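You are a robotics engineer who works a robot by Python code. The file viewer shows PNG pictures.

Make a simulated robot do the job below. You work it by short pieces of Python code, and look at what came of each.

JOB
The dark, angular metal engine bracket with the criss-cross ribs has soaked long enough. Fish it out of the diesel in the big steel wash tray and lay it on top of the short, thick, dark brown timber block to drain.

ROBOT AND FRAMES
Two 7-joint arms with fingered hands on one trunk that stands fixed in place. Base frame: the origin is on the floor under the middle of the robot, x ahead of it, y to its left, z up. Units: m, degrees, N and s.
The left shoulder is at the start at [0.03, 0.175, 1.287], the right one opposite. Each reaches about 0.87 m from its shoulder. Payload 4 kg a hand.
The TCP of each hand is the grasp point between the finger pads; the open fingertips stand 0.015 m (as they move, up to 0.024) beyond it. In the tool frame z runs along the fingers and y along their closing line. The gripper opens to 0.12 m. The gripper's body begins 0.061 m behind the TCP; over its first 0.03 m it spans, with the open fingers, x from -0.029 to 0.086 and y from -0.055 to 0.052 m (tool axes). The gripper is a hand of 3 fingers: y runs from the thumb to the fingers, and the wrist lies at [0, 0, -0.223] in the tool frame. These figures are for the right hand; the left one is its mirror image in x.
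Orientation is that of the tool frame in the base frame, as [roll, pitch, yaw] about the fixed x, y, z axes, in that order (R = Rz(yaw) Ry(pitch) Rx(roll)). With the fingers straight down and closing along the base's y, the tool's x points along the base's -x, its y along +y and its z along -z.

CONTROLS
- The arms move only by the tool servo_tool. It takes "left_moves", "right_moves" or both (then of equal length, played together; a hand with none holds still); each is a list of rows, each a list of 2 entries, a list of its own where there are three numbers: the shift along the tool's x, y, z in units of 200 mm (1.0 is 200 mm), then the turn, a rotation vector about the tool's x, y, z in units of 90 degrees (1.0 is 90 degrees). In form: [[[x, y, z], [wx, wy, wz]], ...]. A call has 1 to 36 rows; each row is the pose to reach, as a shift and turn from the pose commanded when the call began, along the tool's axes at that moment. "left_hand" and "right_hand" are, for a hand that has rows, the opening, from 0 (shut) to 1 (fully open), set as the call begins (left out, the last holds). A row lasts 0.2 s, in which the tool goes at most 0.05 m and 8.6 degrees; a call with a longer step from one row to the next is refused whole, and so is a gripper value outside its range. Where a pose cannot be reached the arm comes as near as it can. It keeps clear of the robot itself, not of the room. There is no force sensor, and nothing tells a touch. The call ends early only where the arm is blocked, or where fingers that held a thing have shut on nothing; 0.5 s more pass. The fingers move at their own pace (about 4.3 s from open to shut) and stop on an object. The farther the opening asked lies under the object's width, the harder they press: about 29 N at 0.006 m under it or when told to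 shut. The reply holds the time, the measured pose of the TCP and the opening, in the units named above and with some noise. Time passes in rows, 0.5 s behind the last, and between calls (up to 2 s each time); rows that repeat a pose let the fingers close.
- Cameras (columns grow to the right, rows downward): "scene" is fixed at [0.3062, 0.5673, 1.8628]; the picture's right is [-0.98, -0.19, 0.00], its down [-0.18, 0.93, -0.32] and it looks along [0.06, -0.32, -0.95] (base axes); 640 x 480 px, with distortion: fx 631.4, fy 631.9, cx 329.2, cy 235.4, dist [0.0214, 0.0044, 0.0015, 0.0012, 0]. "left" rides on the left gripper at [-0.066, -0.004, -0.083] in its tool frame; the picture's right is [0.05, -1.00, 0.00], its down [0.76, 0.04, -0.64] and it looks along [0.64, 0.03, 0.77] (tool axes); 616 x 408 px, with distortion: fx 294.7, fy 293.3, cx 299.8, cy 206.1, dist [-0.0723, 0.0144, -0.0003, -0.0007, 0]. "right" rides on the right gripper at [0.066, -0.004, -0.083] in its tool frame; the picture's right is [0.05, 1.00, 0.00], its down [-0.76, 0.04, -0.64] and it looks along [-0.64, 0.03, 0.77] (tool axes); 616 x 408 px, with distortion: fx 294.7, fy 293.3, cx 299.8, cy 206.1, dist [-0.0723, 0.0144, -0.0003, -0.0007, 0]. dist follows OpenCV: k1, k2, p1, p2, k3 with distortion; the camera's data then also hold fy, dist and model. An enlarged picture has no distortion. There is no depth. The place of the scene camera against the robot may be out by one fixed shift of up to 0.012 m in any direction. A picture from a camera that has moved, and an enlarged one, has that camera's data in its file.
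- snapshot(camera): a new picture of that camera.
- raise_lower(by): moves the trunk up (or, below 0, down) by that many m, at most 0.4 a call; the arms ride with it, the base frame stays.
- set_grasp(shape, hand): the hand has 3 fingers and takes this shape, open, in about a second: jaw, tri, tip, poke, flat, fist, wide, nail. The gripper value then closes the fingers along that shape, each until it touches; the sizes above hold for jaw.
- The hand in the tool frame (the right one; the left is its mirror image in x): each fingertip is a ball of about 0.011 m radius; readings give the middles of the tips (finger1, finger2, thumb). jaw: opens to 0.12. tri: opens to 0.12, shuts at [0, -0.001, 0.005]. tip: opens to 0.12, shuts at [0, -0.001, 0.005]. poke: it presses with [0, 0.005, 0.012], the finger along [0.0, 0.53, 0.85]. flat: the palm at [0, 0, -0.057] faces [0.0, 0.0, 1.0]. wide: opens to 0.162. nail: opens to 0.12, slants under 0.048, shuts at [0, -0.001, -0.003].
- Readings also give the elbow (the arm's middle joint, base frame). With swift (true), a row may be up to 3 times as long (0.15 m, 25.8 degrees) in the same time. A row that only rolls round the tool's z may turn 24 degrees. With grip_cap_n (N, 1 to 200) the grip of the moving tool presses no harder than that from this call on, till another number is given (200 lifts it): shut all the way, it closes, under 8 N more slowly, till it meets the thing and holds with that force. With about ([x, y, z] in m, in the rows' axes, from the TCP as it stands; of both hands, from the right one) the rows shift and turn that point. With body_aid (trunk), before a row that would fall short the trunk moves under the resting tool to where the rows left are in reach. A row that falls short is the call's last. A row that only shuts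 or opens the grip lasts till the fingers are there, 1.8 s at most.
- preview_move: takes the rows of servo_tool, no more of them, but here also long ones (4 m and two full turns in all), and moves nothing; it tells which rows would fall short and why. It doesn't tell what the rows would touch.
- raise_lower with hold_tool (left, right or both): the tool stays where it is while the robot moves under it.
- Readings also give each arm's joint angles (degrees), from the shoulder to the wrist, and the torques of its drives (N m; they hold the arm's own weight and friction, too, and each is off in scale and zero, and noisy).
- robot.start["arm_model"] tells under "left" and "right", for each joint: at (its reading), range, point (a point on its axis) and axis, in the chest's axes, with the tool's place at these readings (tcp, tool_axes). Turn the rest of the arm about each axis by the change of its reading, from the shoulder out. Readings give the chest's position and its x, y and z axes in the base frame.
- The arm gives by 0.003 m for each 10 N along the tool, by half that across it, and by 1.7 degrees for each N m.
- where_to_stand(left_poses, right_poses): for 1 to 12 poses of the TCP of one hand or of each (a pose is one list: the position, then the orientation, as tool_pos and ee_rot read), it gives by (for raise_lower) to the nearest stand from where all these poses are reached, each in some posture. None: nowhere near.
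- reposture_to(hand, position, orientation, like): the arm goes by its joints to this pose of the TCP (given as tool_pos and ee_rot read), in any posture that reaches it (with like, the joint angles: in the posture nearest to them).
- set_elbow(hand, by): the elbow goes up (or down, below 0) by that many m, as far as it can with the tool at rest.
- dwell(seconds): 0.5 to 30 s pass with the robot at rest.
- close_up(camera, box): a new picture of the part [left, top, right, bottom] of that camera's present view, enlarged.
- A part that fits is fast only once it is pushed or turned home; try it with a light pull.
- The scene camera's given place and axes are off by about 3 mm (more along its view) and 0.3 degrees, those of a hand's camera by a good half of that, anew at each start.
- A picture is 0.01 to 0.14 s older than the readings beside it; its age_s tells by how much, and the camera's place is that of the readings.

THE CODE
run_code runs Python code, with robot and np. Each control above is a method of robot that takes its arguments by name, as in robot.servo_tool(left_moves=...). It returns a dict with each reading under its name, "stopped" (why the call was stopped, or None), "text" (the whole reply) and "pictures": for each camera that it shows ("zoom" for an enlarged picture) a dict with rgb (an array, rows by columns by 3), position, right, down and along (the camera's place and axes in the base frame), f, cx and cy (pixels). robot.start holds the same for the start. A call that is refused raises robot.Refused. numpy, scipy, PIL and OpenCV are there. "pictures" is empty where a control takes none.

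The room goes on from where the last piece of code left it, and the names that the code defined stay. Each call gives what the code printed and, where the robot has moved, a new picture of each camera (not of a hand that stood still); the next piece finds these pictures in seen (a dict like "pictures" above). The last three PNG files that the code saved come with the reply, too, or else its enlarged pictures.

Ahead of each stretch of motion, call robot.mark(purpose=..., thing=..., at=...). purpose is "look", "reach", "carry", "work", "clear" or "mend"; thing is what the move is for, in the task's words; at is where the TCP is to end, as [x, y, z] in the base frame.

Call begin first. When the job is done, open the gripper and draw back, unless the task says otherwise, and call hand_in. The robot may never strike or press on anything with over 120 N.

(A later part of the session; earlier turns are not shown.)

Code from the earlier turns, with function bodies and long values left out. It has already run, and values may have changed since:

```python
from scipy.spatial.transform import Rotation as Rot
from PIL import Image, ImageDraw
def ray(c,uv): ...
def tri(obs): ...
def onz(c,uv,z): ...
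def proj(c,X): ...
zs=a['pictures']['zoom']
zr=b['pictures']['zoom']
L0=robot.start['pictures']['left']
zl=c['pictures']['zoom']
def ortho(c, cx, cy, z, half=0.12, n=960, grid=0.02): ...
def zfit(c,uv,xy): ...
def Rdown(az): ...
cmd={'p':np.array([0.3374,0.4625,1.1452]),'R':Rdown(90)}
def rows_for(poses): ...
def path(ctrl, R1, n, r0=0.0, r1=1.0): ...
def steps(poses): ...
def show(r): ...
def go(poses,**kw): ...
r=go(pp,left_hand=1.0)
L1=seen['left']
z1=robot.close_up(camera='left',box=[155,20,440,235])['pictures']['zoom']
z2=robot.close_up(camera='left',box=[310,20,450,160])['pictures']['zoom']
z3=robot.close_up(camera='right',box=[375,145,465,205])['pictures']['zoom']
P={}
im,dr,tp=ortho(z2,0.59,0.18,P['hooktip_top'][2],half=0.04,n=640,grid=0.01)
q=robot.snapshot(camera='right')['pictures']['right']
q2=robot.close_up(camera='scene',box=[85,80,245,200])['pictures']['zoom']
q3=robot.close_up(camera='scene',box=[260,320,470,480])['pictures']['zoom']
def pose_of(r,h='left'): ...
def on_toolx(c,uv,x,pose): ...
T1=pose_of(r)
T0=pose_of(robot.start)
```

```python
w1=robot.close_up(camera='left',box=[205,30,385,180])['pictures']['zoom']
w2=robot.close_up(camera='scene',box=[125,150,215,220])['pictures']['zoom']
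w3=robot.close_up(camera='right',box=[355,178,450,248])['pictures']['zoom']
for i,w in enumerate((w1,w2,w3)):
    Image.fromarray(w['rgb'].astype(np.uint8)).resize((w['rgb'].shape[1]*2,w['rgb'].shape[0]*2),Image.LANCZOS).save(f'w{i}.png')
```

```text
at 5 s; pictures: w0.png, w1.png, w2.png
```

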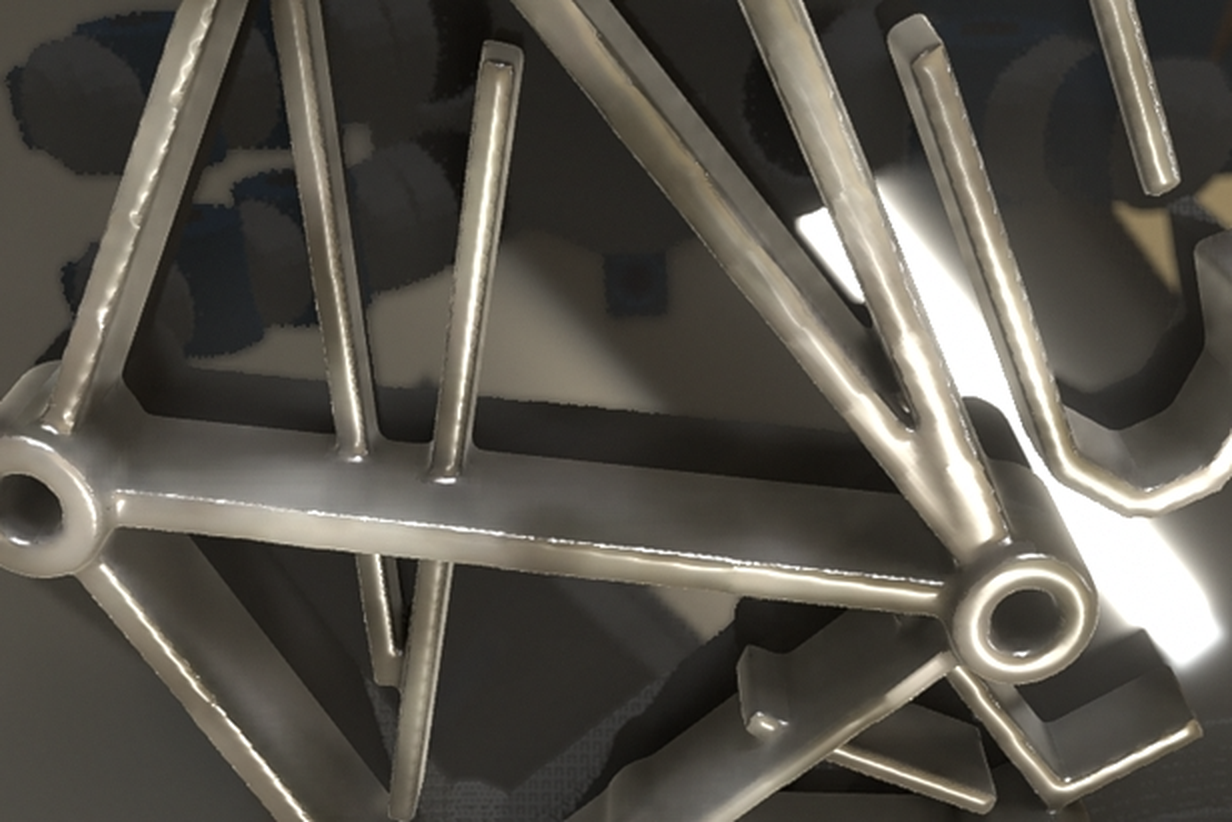

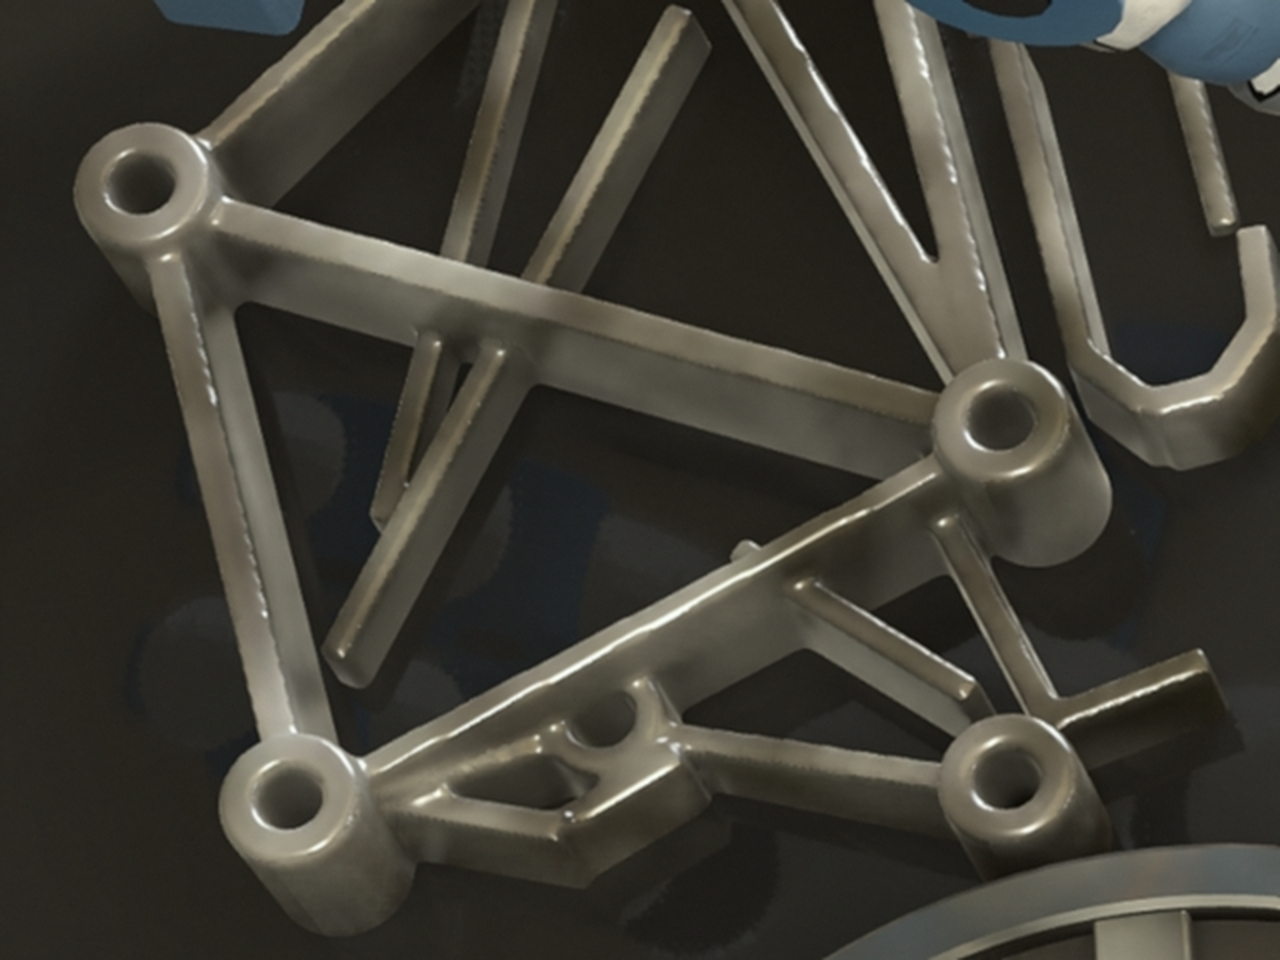

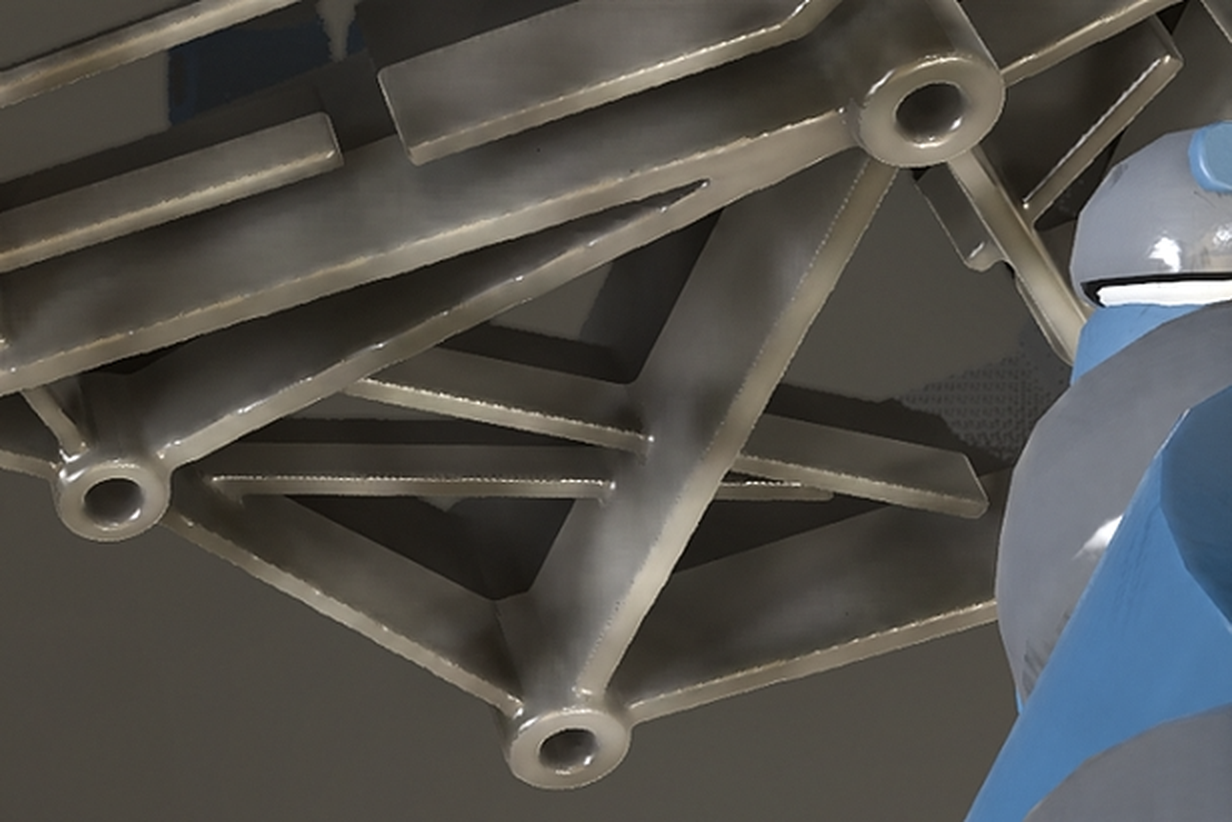

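```python
H=lambda u,v:(u/2-0.25,v/2-0.25)
O=dict(
 D=[(w1,H(26,508)),(w2,H(140,181)),(w3,H(569,750))],
 E=[(w1,H(1028,622)),(w2,H(1000,418)),(w3,H(930,114))],
 DE_Dend=[(w1,H(118,510)),(w2,H(222,213)),(w3,H(594,692))],
 DE_Eend=[(w1,H(942,598)),(w2,H(933,409)),(w3,H(880,168))],
 X1_tipneg=[(w1,H(498,62)),(w2,H(678,10))],
 X1_tipneg_bot=[(w1,H(520,46)),(w2,H(709,44))],
 X1_tippos=[(w1,H(401,819)),(w2,H(336,655)),(w3,H(982,510))],
 X1_juncneg=[(w1,H(446,480)),(w3,H(650,444))],
 X2_juncneg=[(w1,H(351,458)),(w3,H(610,490))],
 X2_tippos=[(w1,H(386,685)),(w2,H(380,517)),(w3,H(830,494))],
 stub=[(w1,H(757,722)),(w2,H(738,548)),(w3,H(972,265))],
 fork=[(w1,H(912,432)),(w2,H(934,262)),(w3,H(708,183))],
 EF_Eend=[(w1,H(945,660)),(w2,H(935,466)),(w3,H(958,158))],
 DF_Dend=[(w1,H(88,572)),(w2,H(165,258)),(w3,H(634,713))],
 DE_bot_D=[(w1,H(148,413)),(w3,H(528,592))],
 DE_bot_X1=[(w1,H(474,448)),(w3,H(632,383))],
)
for n,obs in O.items():
    print(n,*tri(obs),'| first two',*tri(obs[:2]),'| L+R',tri([obs[0],obs[-1]])[0])
```

```text
D [0.7133 0.1859 0.9089] [0.0013, 0.0006, 0.0019] | first two [0.7125 0.1868 0.9094] [0.0003, 0.0003] | L+R [0.711  0.1839 0.9126]
E [0.6013 0.1965 0.9132] [0.0018, 0.0016, 0.0024] | first two [0.6004 0.1978 0.9136] [0.001, 0.001] | L+R [0.6006 0.1941 0.9164]
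DE_Dend [0.7035 0.1871 0.907 ] [0.0011, 0.001, 0.0019] | first two [0.7029 0.1879 0.907 ] [0.0, 0.0] | L+R [0.7017 0.1851 0.9105]
DE_Eend [0.6109 0.1953 0.91  ] [0.0019, 0.0019, 0.0029] | first two [0.6098 0.1968 0.9098] [0.001, 0.001] | L+R [0.6102 0.1924 0.9141]
X1_tipneg [0.6596 0.1454 0.8951] [0.0009, 0.0009] | first two [0.6596 0.1454 0.8951] [0.0009, 0.0009] | L+R [0.6596 0.1454 0.8951]
X1_tipneg_bot [0.6578 0.1454 0.8865] [0.0008, 0.0008] | first two [0.6578 0.1454 0.8865] [0.0008, 0.0008] | L+R [0.6578 0.1454 0.8865]
X1_tippos [0.6775 0.2361 0.8961] [0.0016, 0.001, 0.0024] | first two [0.6766 0.2373 0.8966] [0.0001, 0.0001] | L+R [0.6757 0.2329 0.9003]
X1_juncneg [0.6667 0.1857 0.8995] [0.0013, 0.0013] | first two [0.6667 0.1857 0.8995] [0.0013, 0.0013] | L+R [0.6667 0.1857 0.8995]
X2_juncneg [0.6781 0.1847 0.896 ] [0.0013, 0.0013] | first two [0.6781 0.1847 0.896 ] [0.0013, 0.0013] | L+R [0.6781 0.1847 0.896 ]
X2_tippos [0.6783 0.2166 0.8931] [0.0017, 0.001, 0.0025] | first two [0.6775 0.2179 0.8938] [0.0003, 0.0003] | L+R [0.6764 0.2138 0.8974]
stub [0.6305 0.2155 0.9036] [0.002, 0.0014, 0.0026] | first two [0.6297 0.2169 0.9043] [0.0009, 0.0009] | L+R [0.6292 0.2126 0.9074]
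fork [0.6161 0.1765 0.9083] [0.0017, 0.0014, 0.0024] | first two [0.6153 0.1777 0.9087] [0.0008, 0.0008] | L+R [0.6154 0.1746 0.9112]
EF_Eend [0.6089 0.2032 0.9104] [0.0013, 0.0014, 0.0023] | first two [0.608  0.2043 0.9101] [0.0004, 0.0004] | L+R [0.6086 0.2009 0.9136]
DF_Dend [0.7085 0.1943 0.9066] [0.0014, 0.0006, 0.0019] | first two [0.7077 0.1952 0.9076] [0.0001, 0.0001] | L+R [0.7071 0.1929 0.909 ]
DE_bot_D [0.7028 0.1818 0.8903] [0.0014, 0.0014] | first two [0.7028 0.1818 0.8903] [0.0014, 0.0014] | L+R [0.7028 0.1818 0.8903]
DE_bot_X1 [0.6642 0.1854 0.8902] [0.0015, 0.0015] | first two [0.6642 0.1854 0.8902] [0.0015, 0.0015] | L+R [0.6642 0.1854 0.8902]
at 5 s; pictures: none, as the robot has not moved
```

```python
robot.mark(purpose='reach',thing='engine bracket',at=[0.611,0.196,0.912])
r=robot.set_grasp(shape='jaw',hand='left')
Rg=Rdown(-6.5)
pp=path([(0.611,0.196,0.975),(0.611,0.196,0.948)],Rg,10)
print(steps(pp))
r=go(pp,left_hand=0.054/0.12)
```

```text
(np.float64(0.00874213157511224), np.float64(1.4799999999999993))
stopped None
time_s 8.3
left_tool_pos [0.6109, 0.1962, 0.946]
left_ee_rot [-179.7, -0.1, 83.8]
left_finger_gap 0.054
left_fingertips [[-0.0148, 0.0385, 0.0052], [0.0154, 0.0381, 0.0047], [-0.0003, -0.0391, 0.0038]]
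left_joint angles [3.5, 71.9, -4.8, 58.7, -20.6, 49.7, 2.3]
left_joint torques [-6.14, -18.56, 1.55, -2.9, -0.12, -0.13, 0.01]
left_elbow [0.3578, 0.2172, 1.3441]
chest position [0.0005, 0.0001, 1.287]
at 8 s; pictures: scene, left
```

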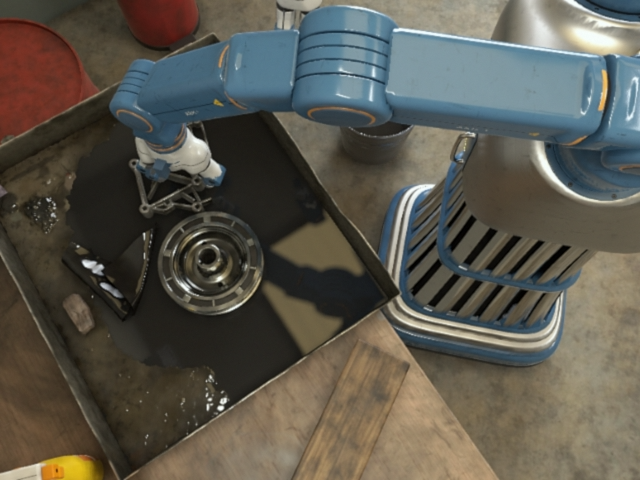

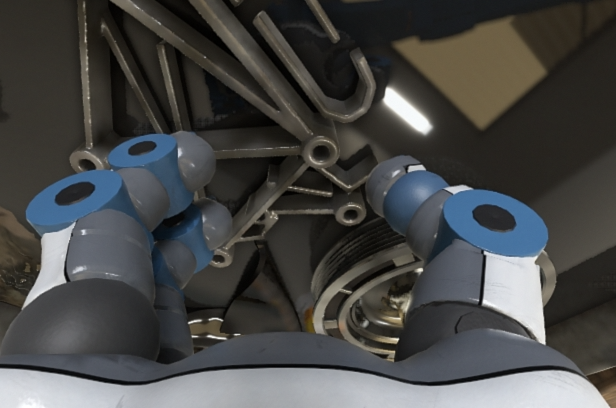

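```python
L2=seen['left'];T2=pose_of(r)
v1=robot.close_up(camera='left',box=[60,60,440,300])['pictures']['zoom']
v2=robot.close_up(camera='scene',box=[125,140,235,222])['pictures']['zoom']
v3=robot.close_up(camera='right',box=[365,150,475,240])['pictures']['zoom']
tips=np.array([T2[0]+T2[1]@np.array(t) for t in r['left_fingertips']]);print(tips)
def overlay(c,pts,balls,name,k=2):
    im=Image.fromarray(c['rgb'].astype(np.uint8));im=im.resize((im.width*k,im.height*k),Image.LANCZOS);dr=ImageDraw.Draw(im)
    for X in pts:
        u,v=(proj(c,X)[0]+0.5)*k-0.5;dr.line([u-6,v,u+6,v],fill='red');dr.line([u,v-6,u,v+6],fill='red')
    for X in balls:
        d=X-c['position'];D=np.linalg.norm(d);d/=D;a=np.cross(d,[0,1,0.3]);a/=np.linalg.norm(a);b=np.cross(d,a)
        th=np.linspace(0,2*np.pi,50);uv=(proj(c,X+0.011*(np.outer(np.cos(th),a)+np.outer(np.sin(th),b)))+0.5)*k-0.5
        dr.line([tuple(x) for x in uv],fill='lime')
    im.save(name)
pts=[np.array(x) for x in [(0.7133,0.1859,0.9089),(0.6013,0.1965,0.9132),P['G'],P['F'],(0.6161,0.1765,0.9083),(0.6109,0.1953,0.91)]]
for i,v in enumerate((v1,v2,v3)):overlay(v,pts,tips,f'v{i}.png')
for w in (0.011,0.013):print(on_toolx(L2,(142,148),-0.015-w,T2),on_toolx(L2,(75,193),-0.015-w,T2),on_toolx(L2,(494,216),-w,T2))
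```

```text
[[0.6475 0.1773 0.9406]
 [0.6504 0.2074 0.9411]
 [0.572  0.2001 0.9424]]
[-0.026   0.0471 -0.0024] [-0.026   0.0557 -0.0248] [-0.011  -0.0551 -0.0238]
[-0.028   0.0446 -0.0063] [-0.028   0.0528 -0.0276] [-0.013  -0.0533 -0.0259]
at 8 s; pictures: v0.png, v1.png, v2.png
```

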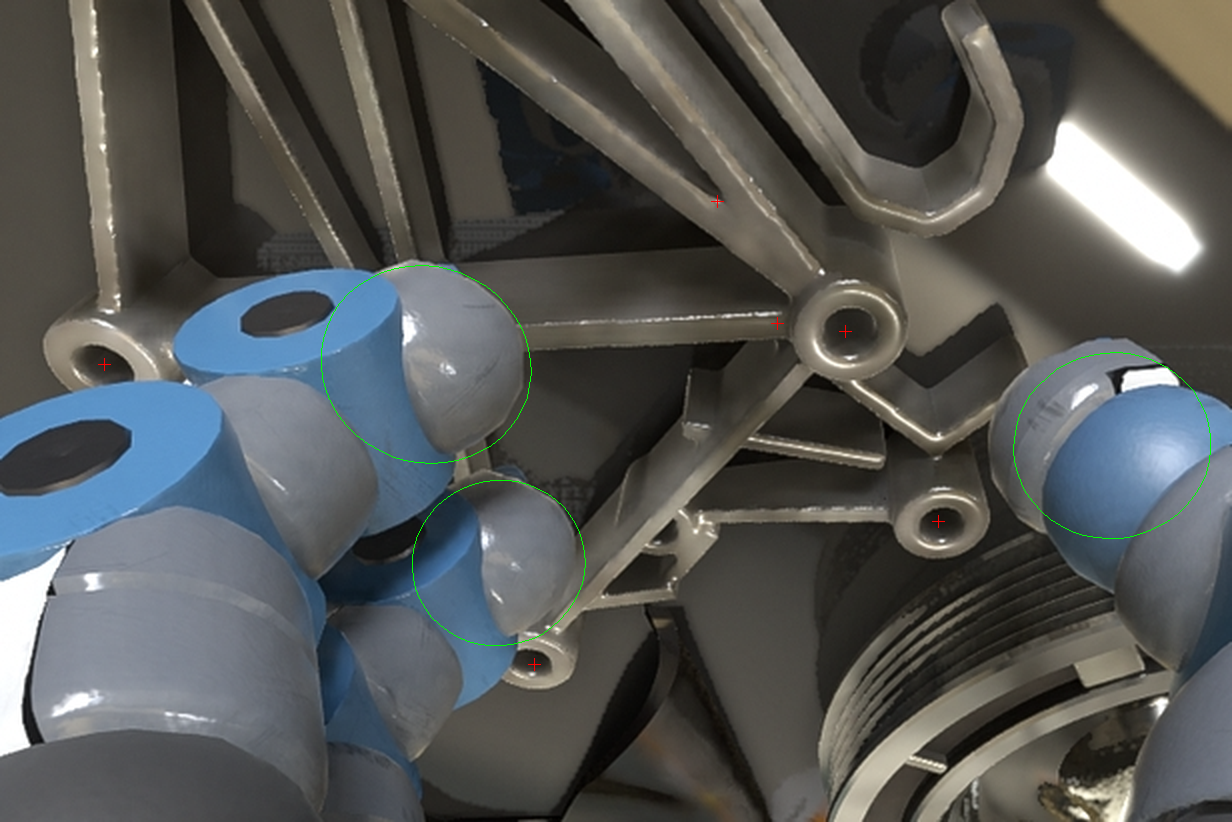

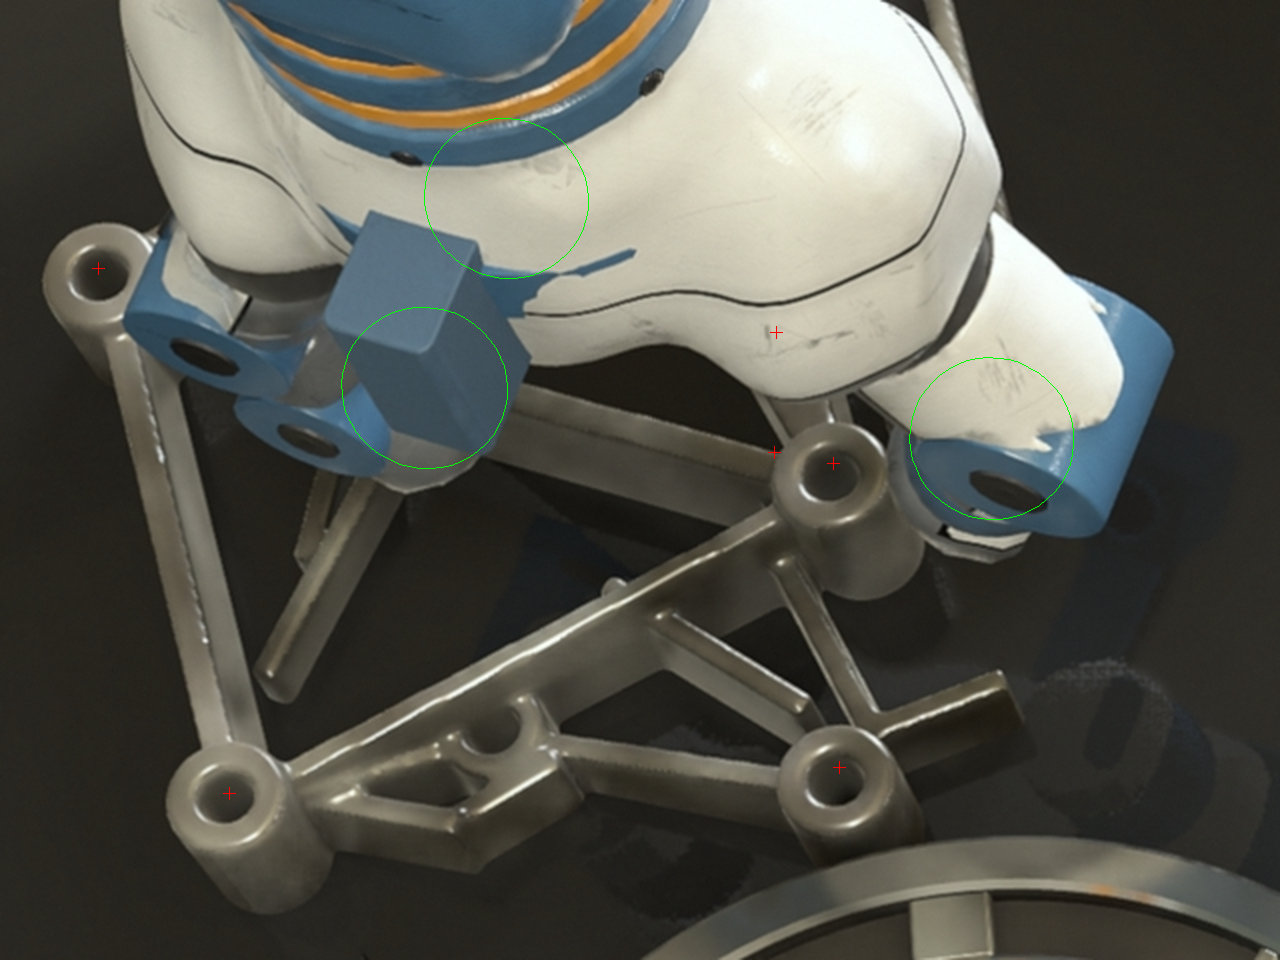

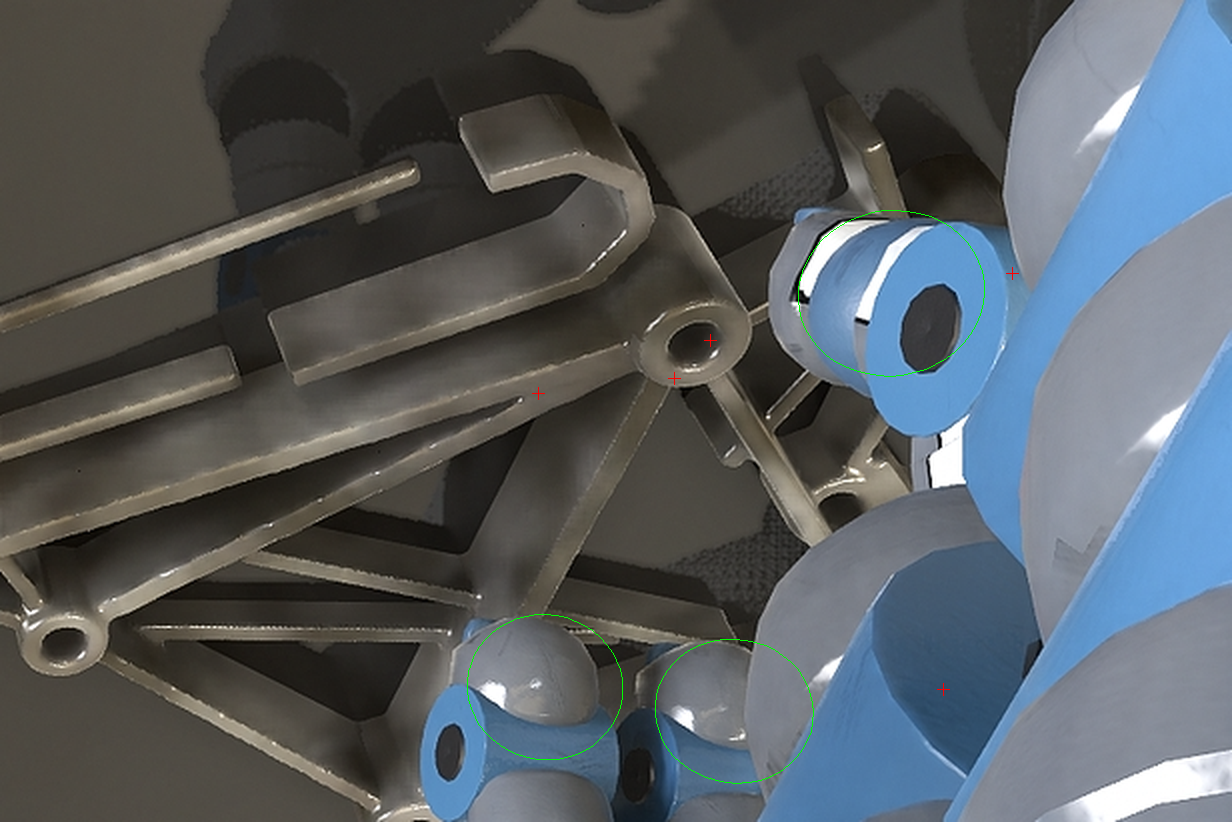

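```python
print('E by left only',tri([(v1,H(849,333)),(w1,H(1028,622))]),'G',tri([(v1,H(942,525)),(z1,(454,336))]))
Rg=Rdown(-7)
pp=path([(0.610,0.1965,0.9058)],Rg,9)
r=go(pp,left_hand=0.050/0.12)
```

```text
E by left only (array([0.6007, 0.1949, 0.9172]), [0.0004, 0.0004]) G (array([0.5892, 0.2383, 0.9115]), [0.0004, 0.0004])
stopped None
time_s 10.5
left_tool_pos [0.611, 0.1959, 0.9059]
left_ee_rot [-179.9, -0.2, 83.2]
left_finger_gap 0.0485
left_fingertips [[-0.0158, 0.0349, 0.0052], [0.0152, 0.0352, 0.0047], [-0.0002, -0.037, 0.0027]]
left_joint angles [5.1, 77.5, -4.9, 54.5, -20.8, 47.9, 1.2]
left_joint torques [-5.74, -17.4, 1.17, -2.47, -0.22, -0.25, 0.01]
left_elbow [0.3609, 0.2206, 1.3121]
chest position [0.0001, -0.0, 1.2871]
at 11 s; pictures: scene, left
```

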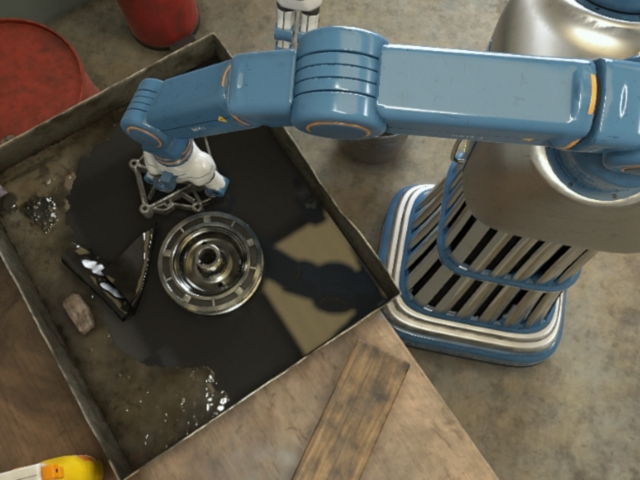

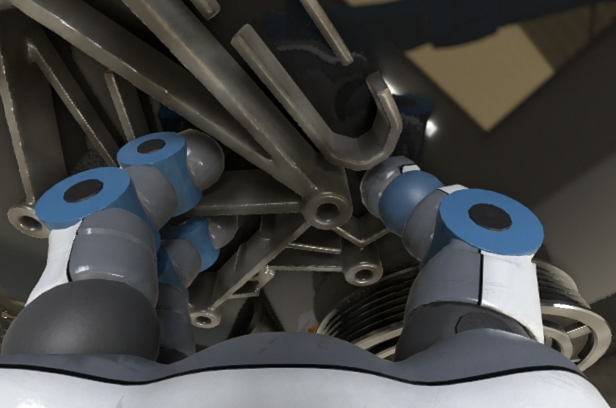

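```python
r_before=r
r=go([(cmd['p'],cmd['R'])]*2,left_hand=0.0)
T3=pose_of(r)
g1=robot.close_up(camera='left',box=[60,60,440,340])['pictures']['zoom']
g2=robot.close_up(camera='right',box=[330,150,475,255])['pictures']['zoom']
```

```text
stopped None
time_s 12.5
left_tool_pos [0.6107, 0.1973, 0.9049]
left_ee_rot [-179.6, 0.0, 83.2]
left_finger_gap 0.032
left_fingertips [[-0.0116, 0.0197, 0.0038], [0.0122, 0.0213, 0.0023], [0.0007, -0.0294, 0.0034]]
left_joint angles [5.1, 77.7, -4.9, 54.3, -20.7, 48.2, 1.1]
left_joint torques [-5.95, -18.03, 1.68, -3.66, -0.12, -0.18, -0.04]
left_elbow [0.3622, 0.2178, 1.3096]
chest position [0.0004, 0.0001, 1.287]
at 13 s; pictures: scene, left, 035_zoom.png, 036_zoom.png
```

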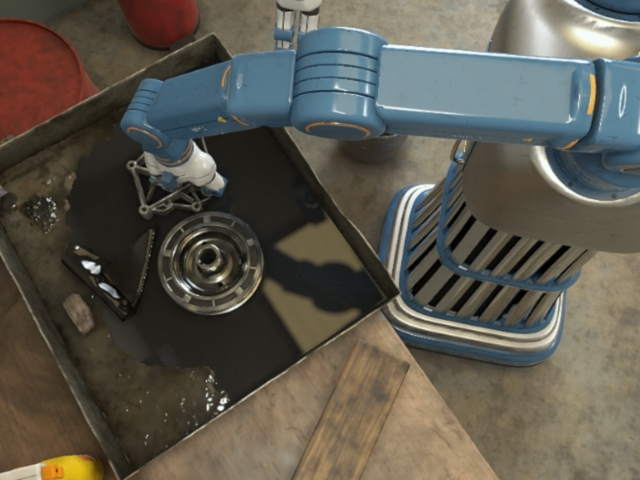

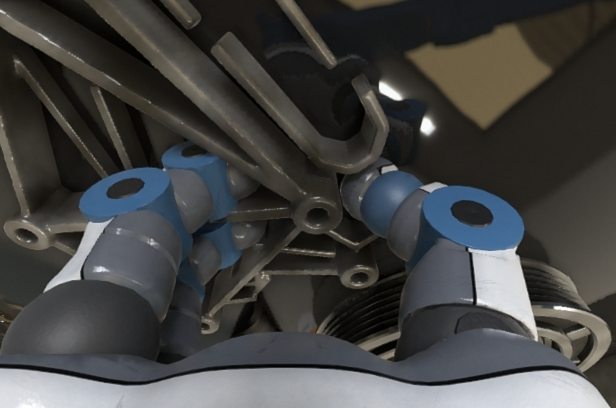

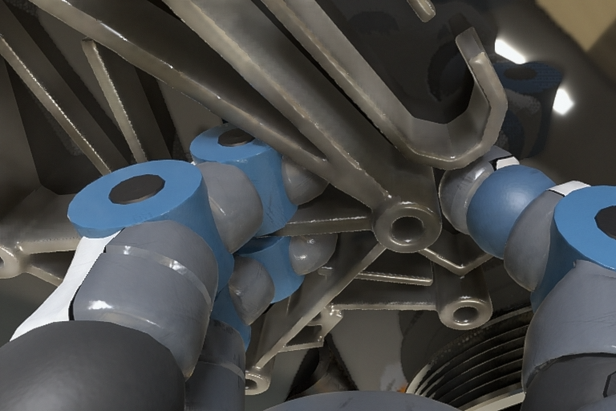

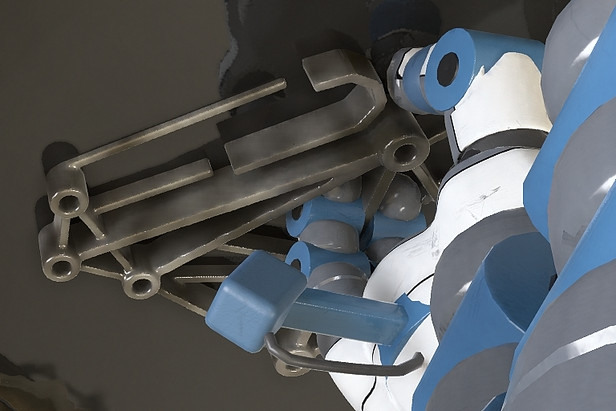

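```python
robot.mark(purpose='carry',thing='engine bracket',at=[0.25,0.55,0.96])
pp=path([(0.611,0.1955,0.96)],Rg,9)
r=go(pp)
T4=pose_of(r)
g3=robot.close_up(camera='right',box=[330,150,500,290])['pictures']['zoom']
g4=robot.close_up(camera='scene',box=[100,110,250,230])['pictures']['zoom']
```

```text
stopped None
time_s 14.6
left_tool_pos [0.6112, 0.1953, 0.9602]
left_ee_rot [-179.7, -0.1, 83.3]
left_finger_gap 0.0305
left_fingertips [[-0.0116, 0.0197, 0.0038], [0.0105, 0.0213, 0.0018], [0.0001, -0.0239, 0.0015]]
left_joint angles [3.0, 70.3, -4.9, 59.8, -20.3, 50.3, 1.8]
left_joint torques [-7.44, -21.02, 2.22, -4.81, -0.01, -0.17, -0.1]
left_elbow [0.3549, 0.2198, 1.3543]
chest position [0.001, 0.0, 1.2869]
at 15 s; pictures: scene, left, 039_zoom.png, 040_zoom.png
```

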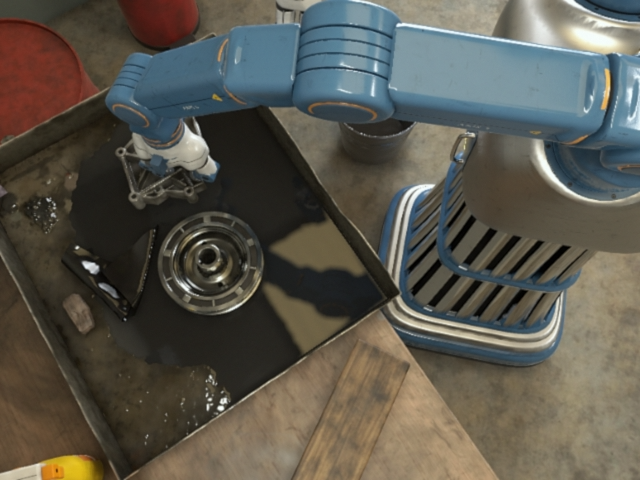

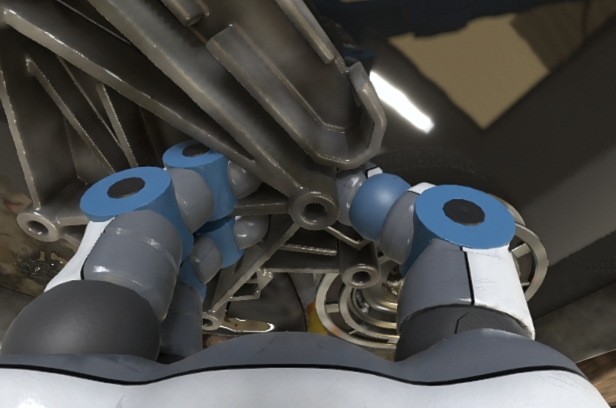

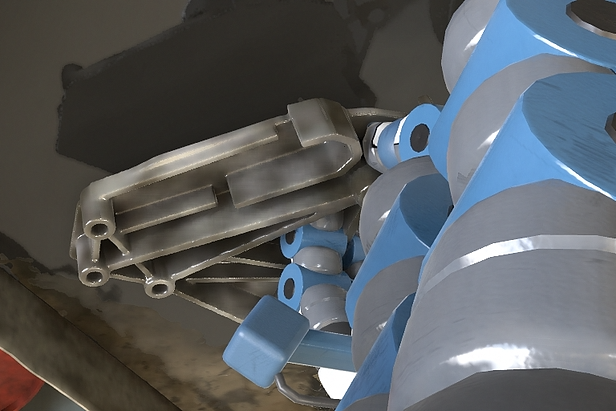

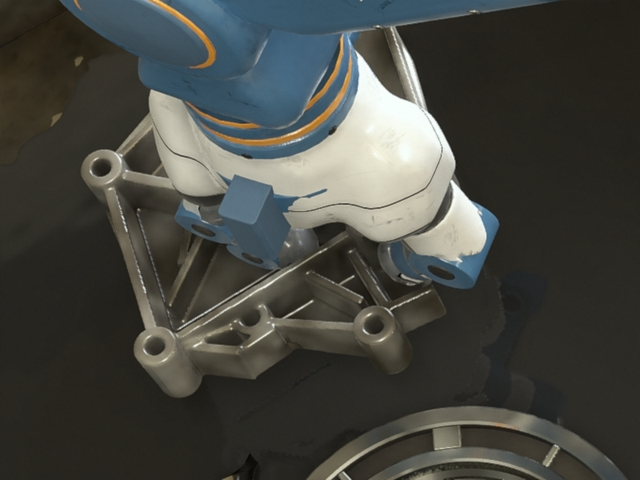

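```python
from scipy.optimize import least_squares
L4=seen['left']
k1=robot.close_up(camera='right',box=[340,165,450,265])['pictures']['zoom']
k2=robot.close_up(camera='scene',box=[108,135,218,218])['pictures']['zoom']
k3=robot.close_up(camera='left',box=[0,0,510,340])['pictures']['zoom']
for i,w in enumerate((k1,k2,k3)):
    a_=np.clip(255*(w['rgb']/255.)**0.75,0,255).astype(np.uint8)
    Image.fromarray(a_).resize((w['rgb'].shape[1]*2,w['rgb'].shape[0]*2),Image.LANCZOS).save(f'w{i}.png')
```

```text
at 15 s; pictures: w0.png, w1.png, w2.png
```

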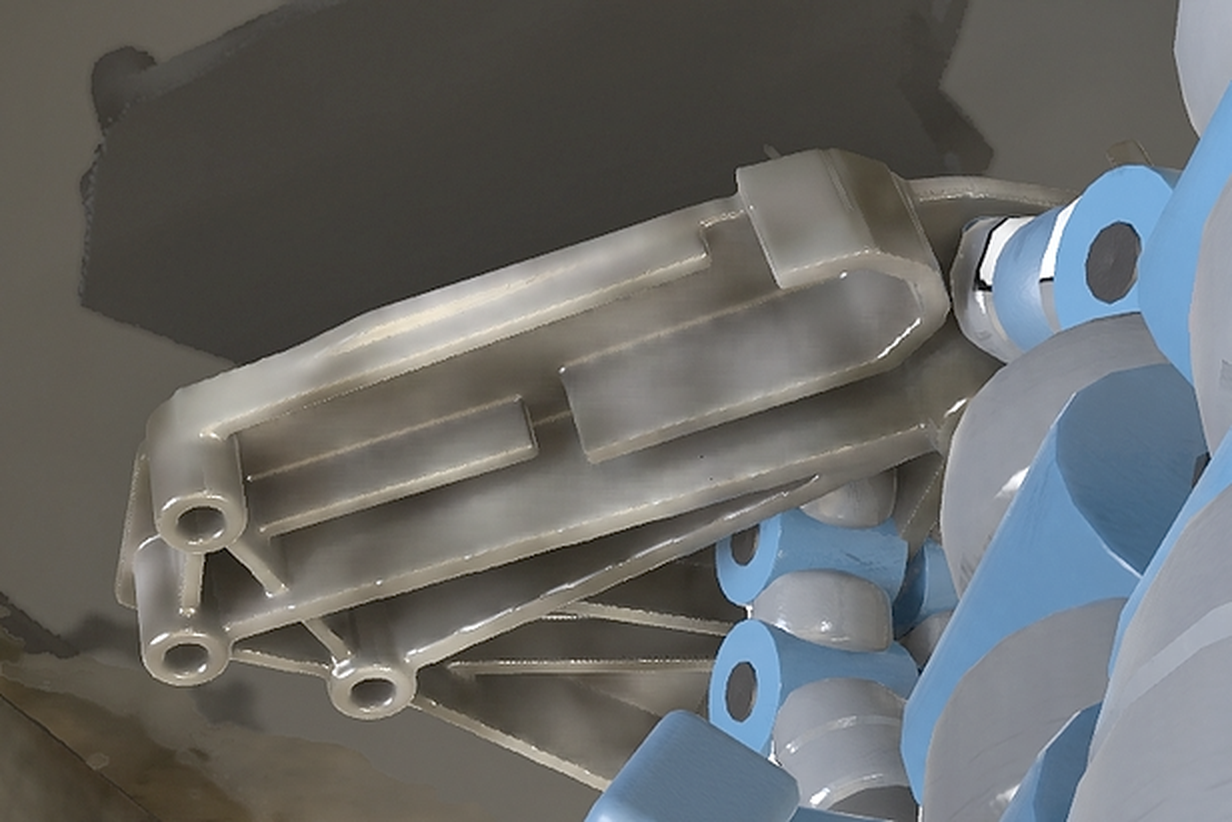

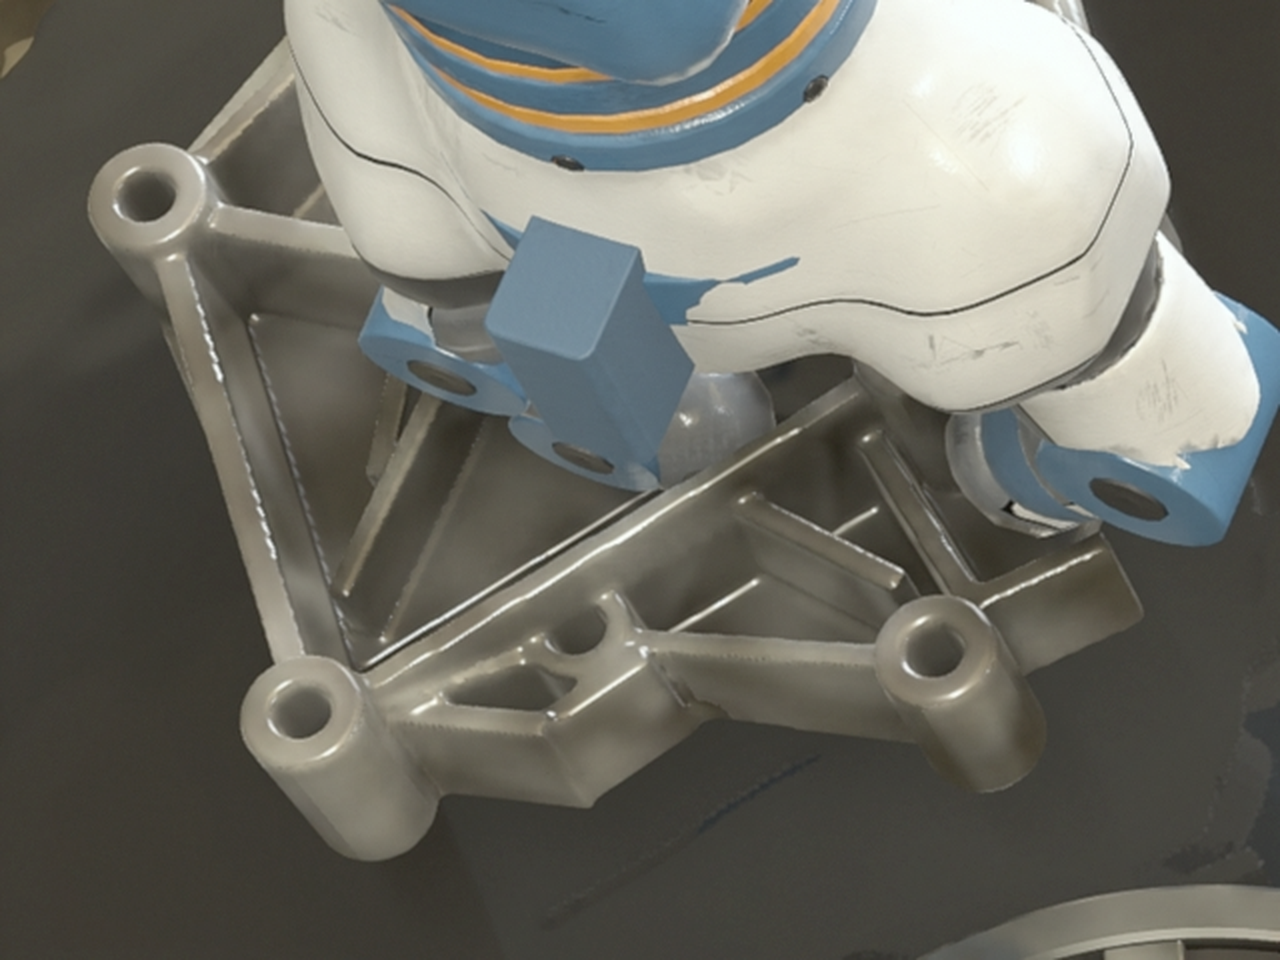

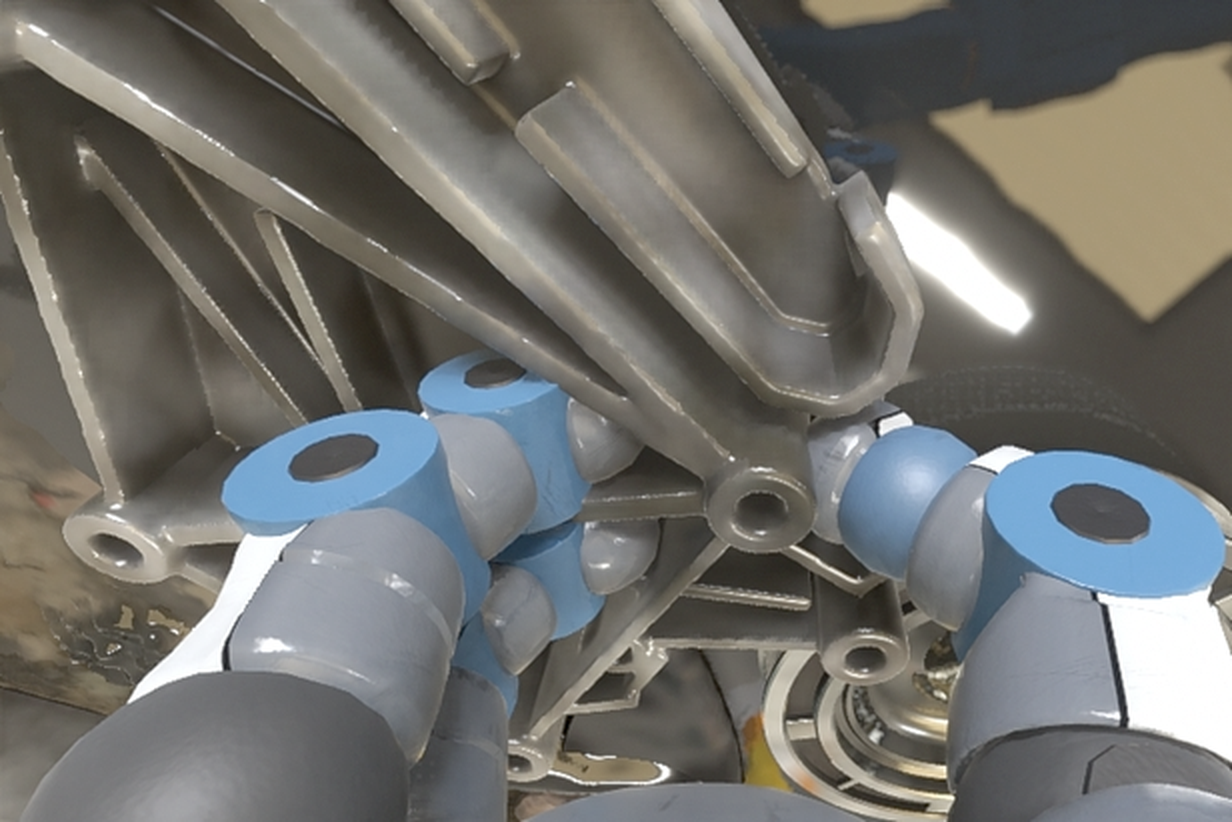

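```python
Mod=dict(D=np.array([0.7133,0.1859,0.9089]),E=np.array([0.6013,0.1965,0.9132]),G=P['G'],F=P['F'],
 A=np.array([0.664,0.082,0.9075]),B=np.array([0.635,0.082,0.9036]),C=np.array([0.675,0.1155,0.9046]),hi=P['hookin_top'],ht=P['hooktip_top'],rod=P['rodtip'])
init=dict(S=dict(D=(zs,(162,234)),F=(zs,(199,387)),G=(zs,(378,382))),
          R=dict(A=(zr,(96,258)),B=(zr,(105,201)),C=(zr,(166,274)),hi=(z3,(73,315)),ht=(z3,(219,171)),rod=(z3,(162,162))))
def bias(cam,n):
    if cam not in init:return np.zeros(3)
    p,d=ray(*init[cam][n]);X=Mod[n];return p+d*np.dot(X-p,d)-X
obs=[('S','D',k2,H(149,196)),('S','F',k2,H(299,710)),('S','G',k2,H(933,651)),
     ('R','A',k1,H(184,660)),('R','B',k1,H(201,523)),('R','C',k1,H(372,693)),('R','hi',k1,H(594,458)),('R','ht',k1,H(780,283)),('R','rod',k1,H(705,258)),
     ('L','E',k3,H(760,512)),('L','D',k3,H(114,548)),('L','G',k3,H(864,660)),('L','F',k3,H(517,765)),('L','hi',k3,H(524,126)),('L','rod',k3,H(797,170))]
c0=np.array([0.645,0.175,0.895])
def fitpose(obs,x0):
    def res(x):
        Rm=Rot.from_rotvec(x[:3]).as_matrix();o=[]
        for cam,n,c,uv in obs:
            X=Rm@(Mod[n]-c0)+c0+x[3:]+bias(cam,n);p,d=ray(c,uv);o+=list((X-p)-d*np.dot(X-p,d))
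        return o
    s=least_squares(res,x0);return s.x,np.linalg.norm(np.reshape(s.fun,(-1,3)),axis=1)
x,e=fitpose(obs,np.r_[0,0,0,0,0,0.05]);print(np.degrees(x[:3]),x[3:],e)
Rb=Rot.from_rotvec(x[:3]).as_matrix();now=lambda X:Rb@(np.array(X)-c0)+c0+x[3:]
for n in Mod:print(n,now(Mod[n]))
# depth of underside under known top points, along the bracket's own vertical
def under(cam,n,c,uv):
    X=now(Mod[n])+bias(cam,n);p,d=ray(c,uv);a=-Rb[:,2]
    t=np.linalg.lstsq(np.stack([a,-d],1),p-X,rcond=None)[0];return round(t[0],4),'z0=',round(Mod[n][2]-t[0],4),round(np.linalg.norm(X+a*t[0]-p-d*t[1]),4)
print('F',under('S','F',k2,H(378,806)));print('G',under('S','G',k2,H(988,738)))
print('ht',under('R','ht',k1,H(737,172)));print('B',under('R','B',k1,H(192,420)))
im,dr,tp=ortho(k1,0.645,0.17,0.93,half=0.12,n=800);im.save('o1.png')
im,dr,tp=ortho(k2,0.645,0.17,0.93,half=0.12,n=800);im.save('o2.png')
```

```text
[1.73   2.2407 3.4604] [0.0055 0.0011 0.0529] [0.0004 0.0008 0.0006 0.0002 0.0004 0.0004 0.     0.0008 0.0009 0.0005
 0.0005 0.0006 0.0003 0.0002 0.001 ]
D [0.7185 0.1908 0.9596]
E [0.6063 0.1944 0.9685]
G [0.592  0.2365 0.9661]
F [0.6716 0.2627 0.9669]
A [0.6755 0.0842 0.9568]
B [0.6464 0.0825 0.954 ]
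C [0.6843 0.1183 0.9545]
hi [0.6256 0.1415 0.9555]
ht [0.5875 0.1596 0.9583]
rod [0.5951 0.1547 0.9437]
F (np.float64(0.0324), 'z0=', np.float64(0.8799), np.float64(0.0003))
G (np.float64(0.0293), 'z0=', np.float64(0.8797), np.float64(0.0))
ht (np.float64(0.0263), 'z0=', np.float64(0.877), np.float64(0.0006))
B (np.float64(0.0244), 'z0=', np.float64(0.8792), np.float64(0.0005))
at 15 s; pictures: o1.png, o2.png
```

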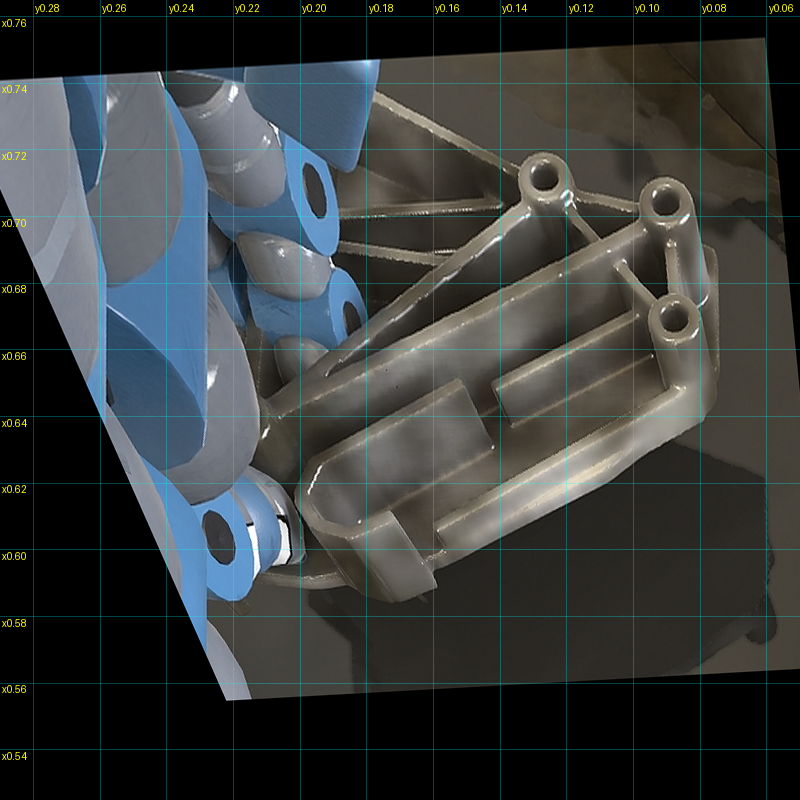

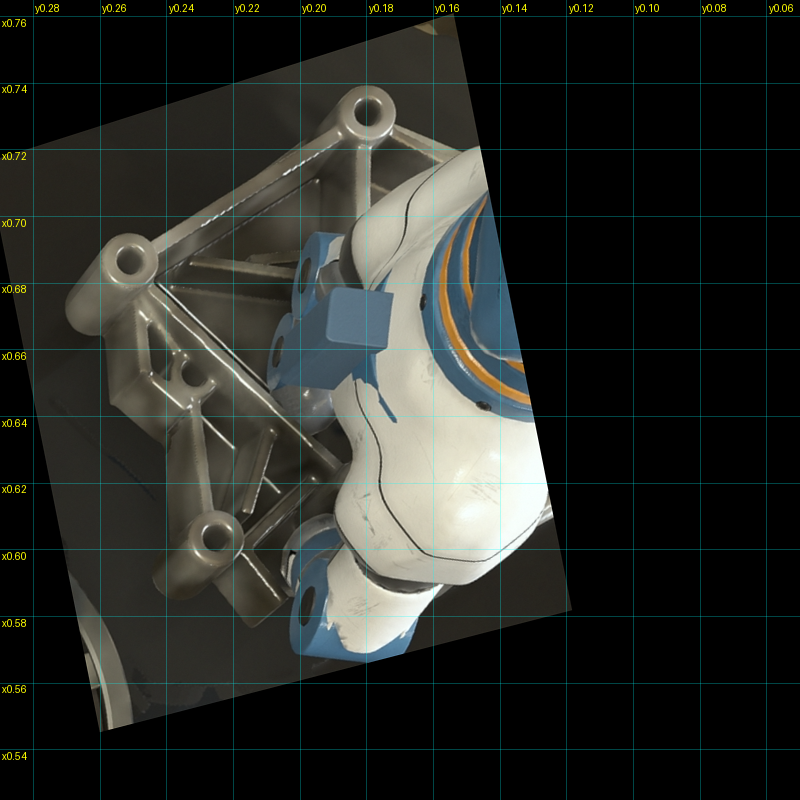

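```python
outline=np.array([(0.721,0.186),(0.678,0.266),(0.666,0.267),(0.64,0.258),(0.629,0.245),(0.588,0.247),(0.571,0.221),(0.575,0.175),(0.58,0.16),(0.627,0.078),(0.636,0.073),(0.668,0.074),(0.683,0.113),(0.69,0.14)])
xx,yy=outline.T;cr=xx*np.roll(yy,-1)-np.roll(xx,-1)*yy
cen=np.array([((xx+np.roll(xx,-1))*cr).sum(),((yy+np.roll(yy,-1))*cr).sum()])/(3*cr.sum());print('plate centroid',cen)
com=np.r_[(cen+np.array([0.648,0.177]))/2,0.877]
print('block corners',tri([(q3,(301,57)),(zl,(533,200))]),tri([(q3,(456,131)),(zl,(489,331))]))
# bracket frame -> tool frame
Rtb=cmd['R'].T@Rb; com_t=cmd['R'].T@(now(com)-cmd['p']);print('com underside in tool',com_t)
Rbt=Rot.from_euler('z',-20,degrees=True).as_matrix()
Rp=Rbt@Rtb.T
blk=np.array([0.2825,0.523,0.939])
p_place=blk-Rp@com_t;print(p_place,Rot.from_matrix(Rp).as_euler('xyz',degrees=True))
hov=p_place+[0,0,0.03]
pp=path([(0.611,0.1955,1.07),(0.50,0.30,1.05),(hov[0],hov[1],1.07),hov],Rp,26)
print(steps(pp))
for p,Rm in pp[:26:2]:print(p,(p+Rm@com_t))
print(robot.preview_move(left_moves=rows_for(pp+[(p_place-[0,0,0.01],Rp),(p_place+[0,0,0.15],Rp)]))['text'])
```

```text
plate centroid [0.6432 0.1761]
block corners (array([0.2945, 0.4053, 0.9418]), [0.001, 0.001]) (array([0.2151, 0.4247, 0.938 ]), [0.0014, 0.0014])
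com underside in tool [-0.0123  0.041   0.03  ]
[0.2526 0.5557 0.9669] [177.5226   1.3692  59.5093]
(np.float64(0.032686664620010096), np.float64(1.360515713335943))
[0.611  0.1955 0.9625] [0.6502 0.1782 0.9325]
[0.6092 0.1972 0.9807] [0.6482 0.1793 0.9508]
[0.5968 0.2091 1.0095] [0.6354 0.1902 0.9796]
[0.5678 0.2374 1.0314] [0.6059 0.2171 1.0018]
[0.5292 0.2755 1.0435] [0.5665 0.2536 1.014 ]
[0.4856 0.319  1.0494] [0.5219 0.2953 1.0202]
[0.4397 0.365  1.0514] [0.4751 0.3396 1.0224]
[0.394  0.4112 1.0504] [0.4283 0.384  1.0217]
[0.3507 0.4552 1.0466] [0.3838 0.4264 1.0181]
[0.312  0.4947 1.0399] [0.344  0.4645 1.0116]
[0.2805 0.527  1.0296] [0.3115 0.4957 1.0015]
[0.2593 0.5488 1.0147] [0.2896 0.5166 0.9867]
[0.2528 0.5556 0.9994] [0.2827 0.5229 0.9714]
every row is in reach
left fingertips at the last pose, as now bent (base frame): [[0.264, 0.535, 1.114], [0.276, 0.555, 1.116], [0.232, 0.568, 1.115]]
at 15 s; pictures: scene
```

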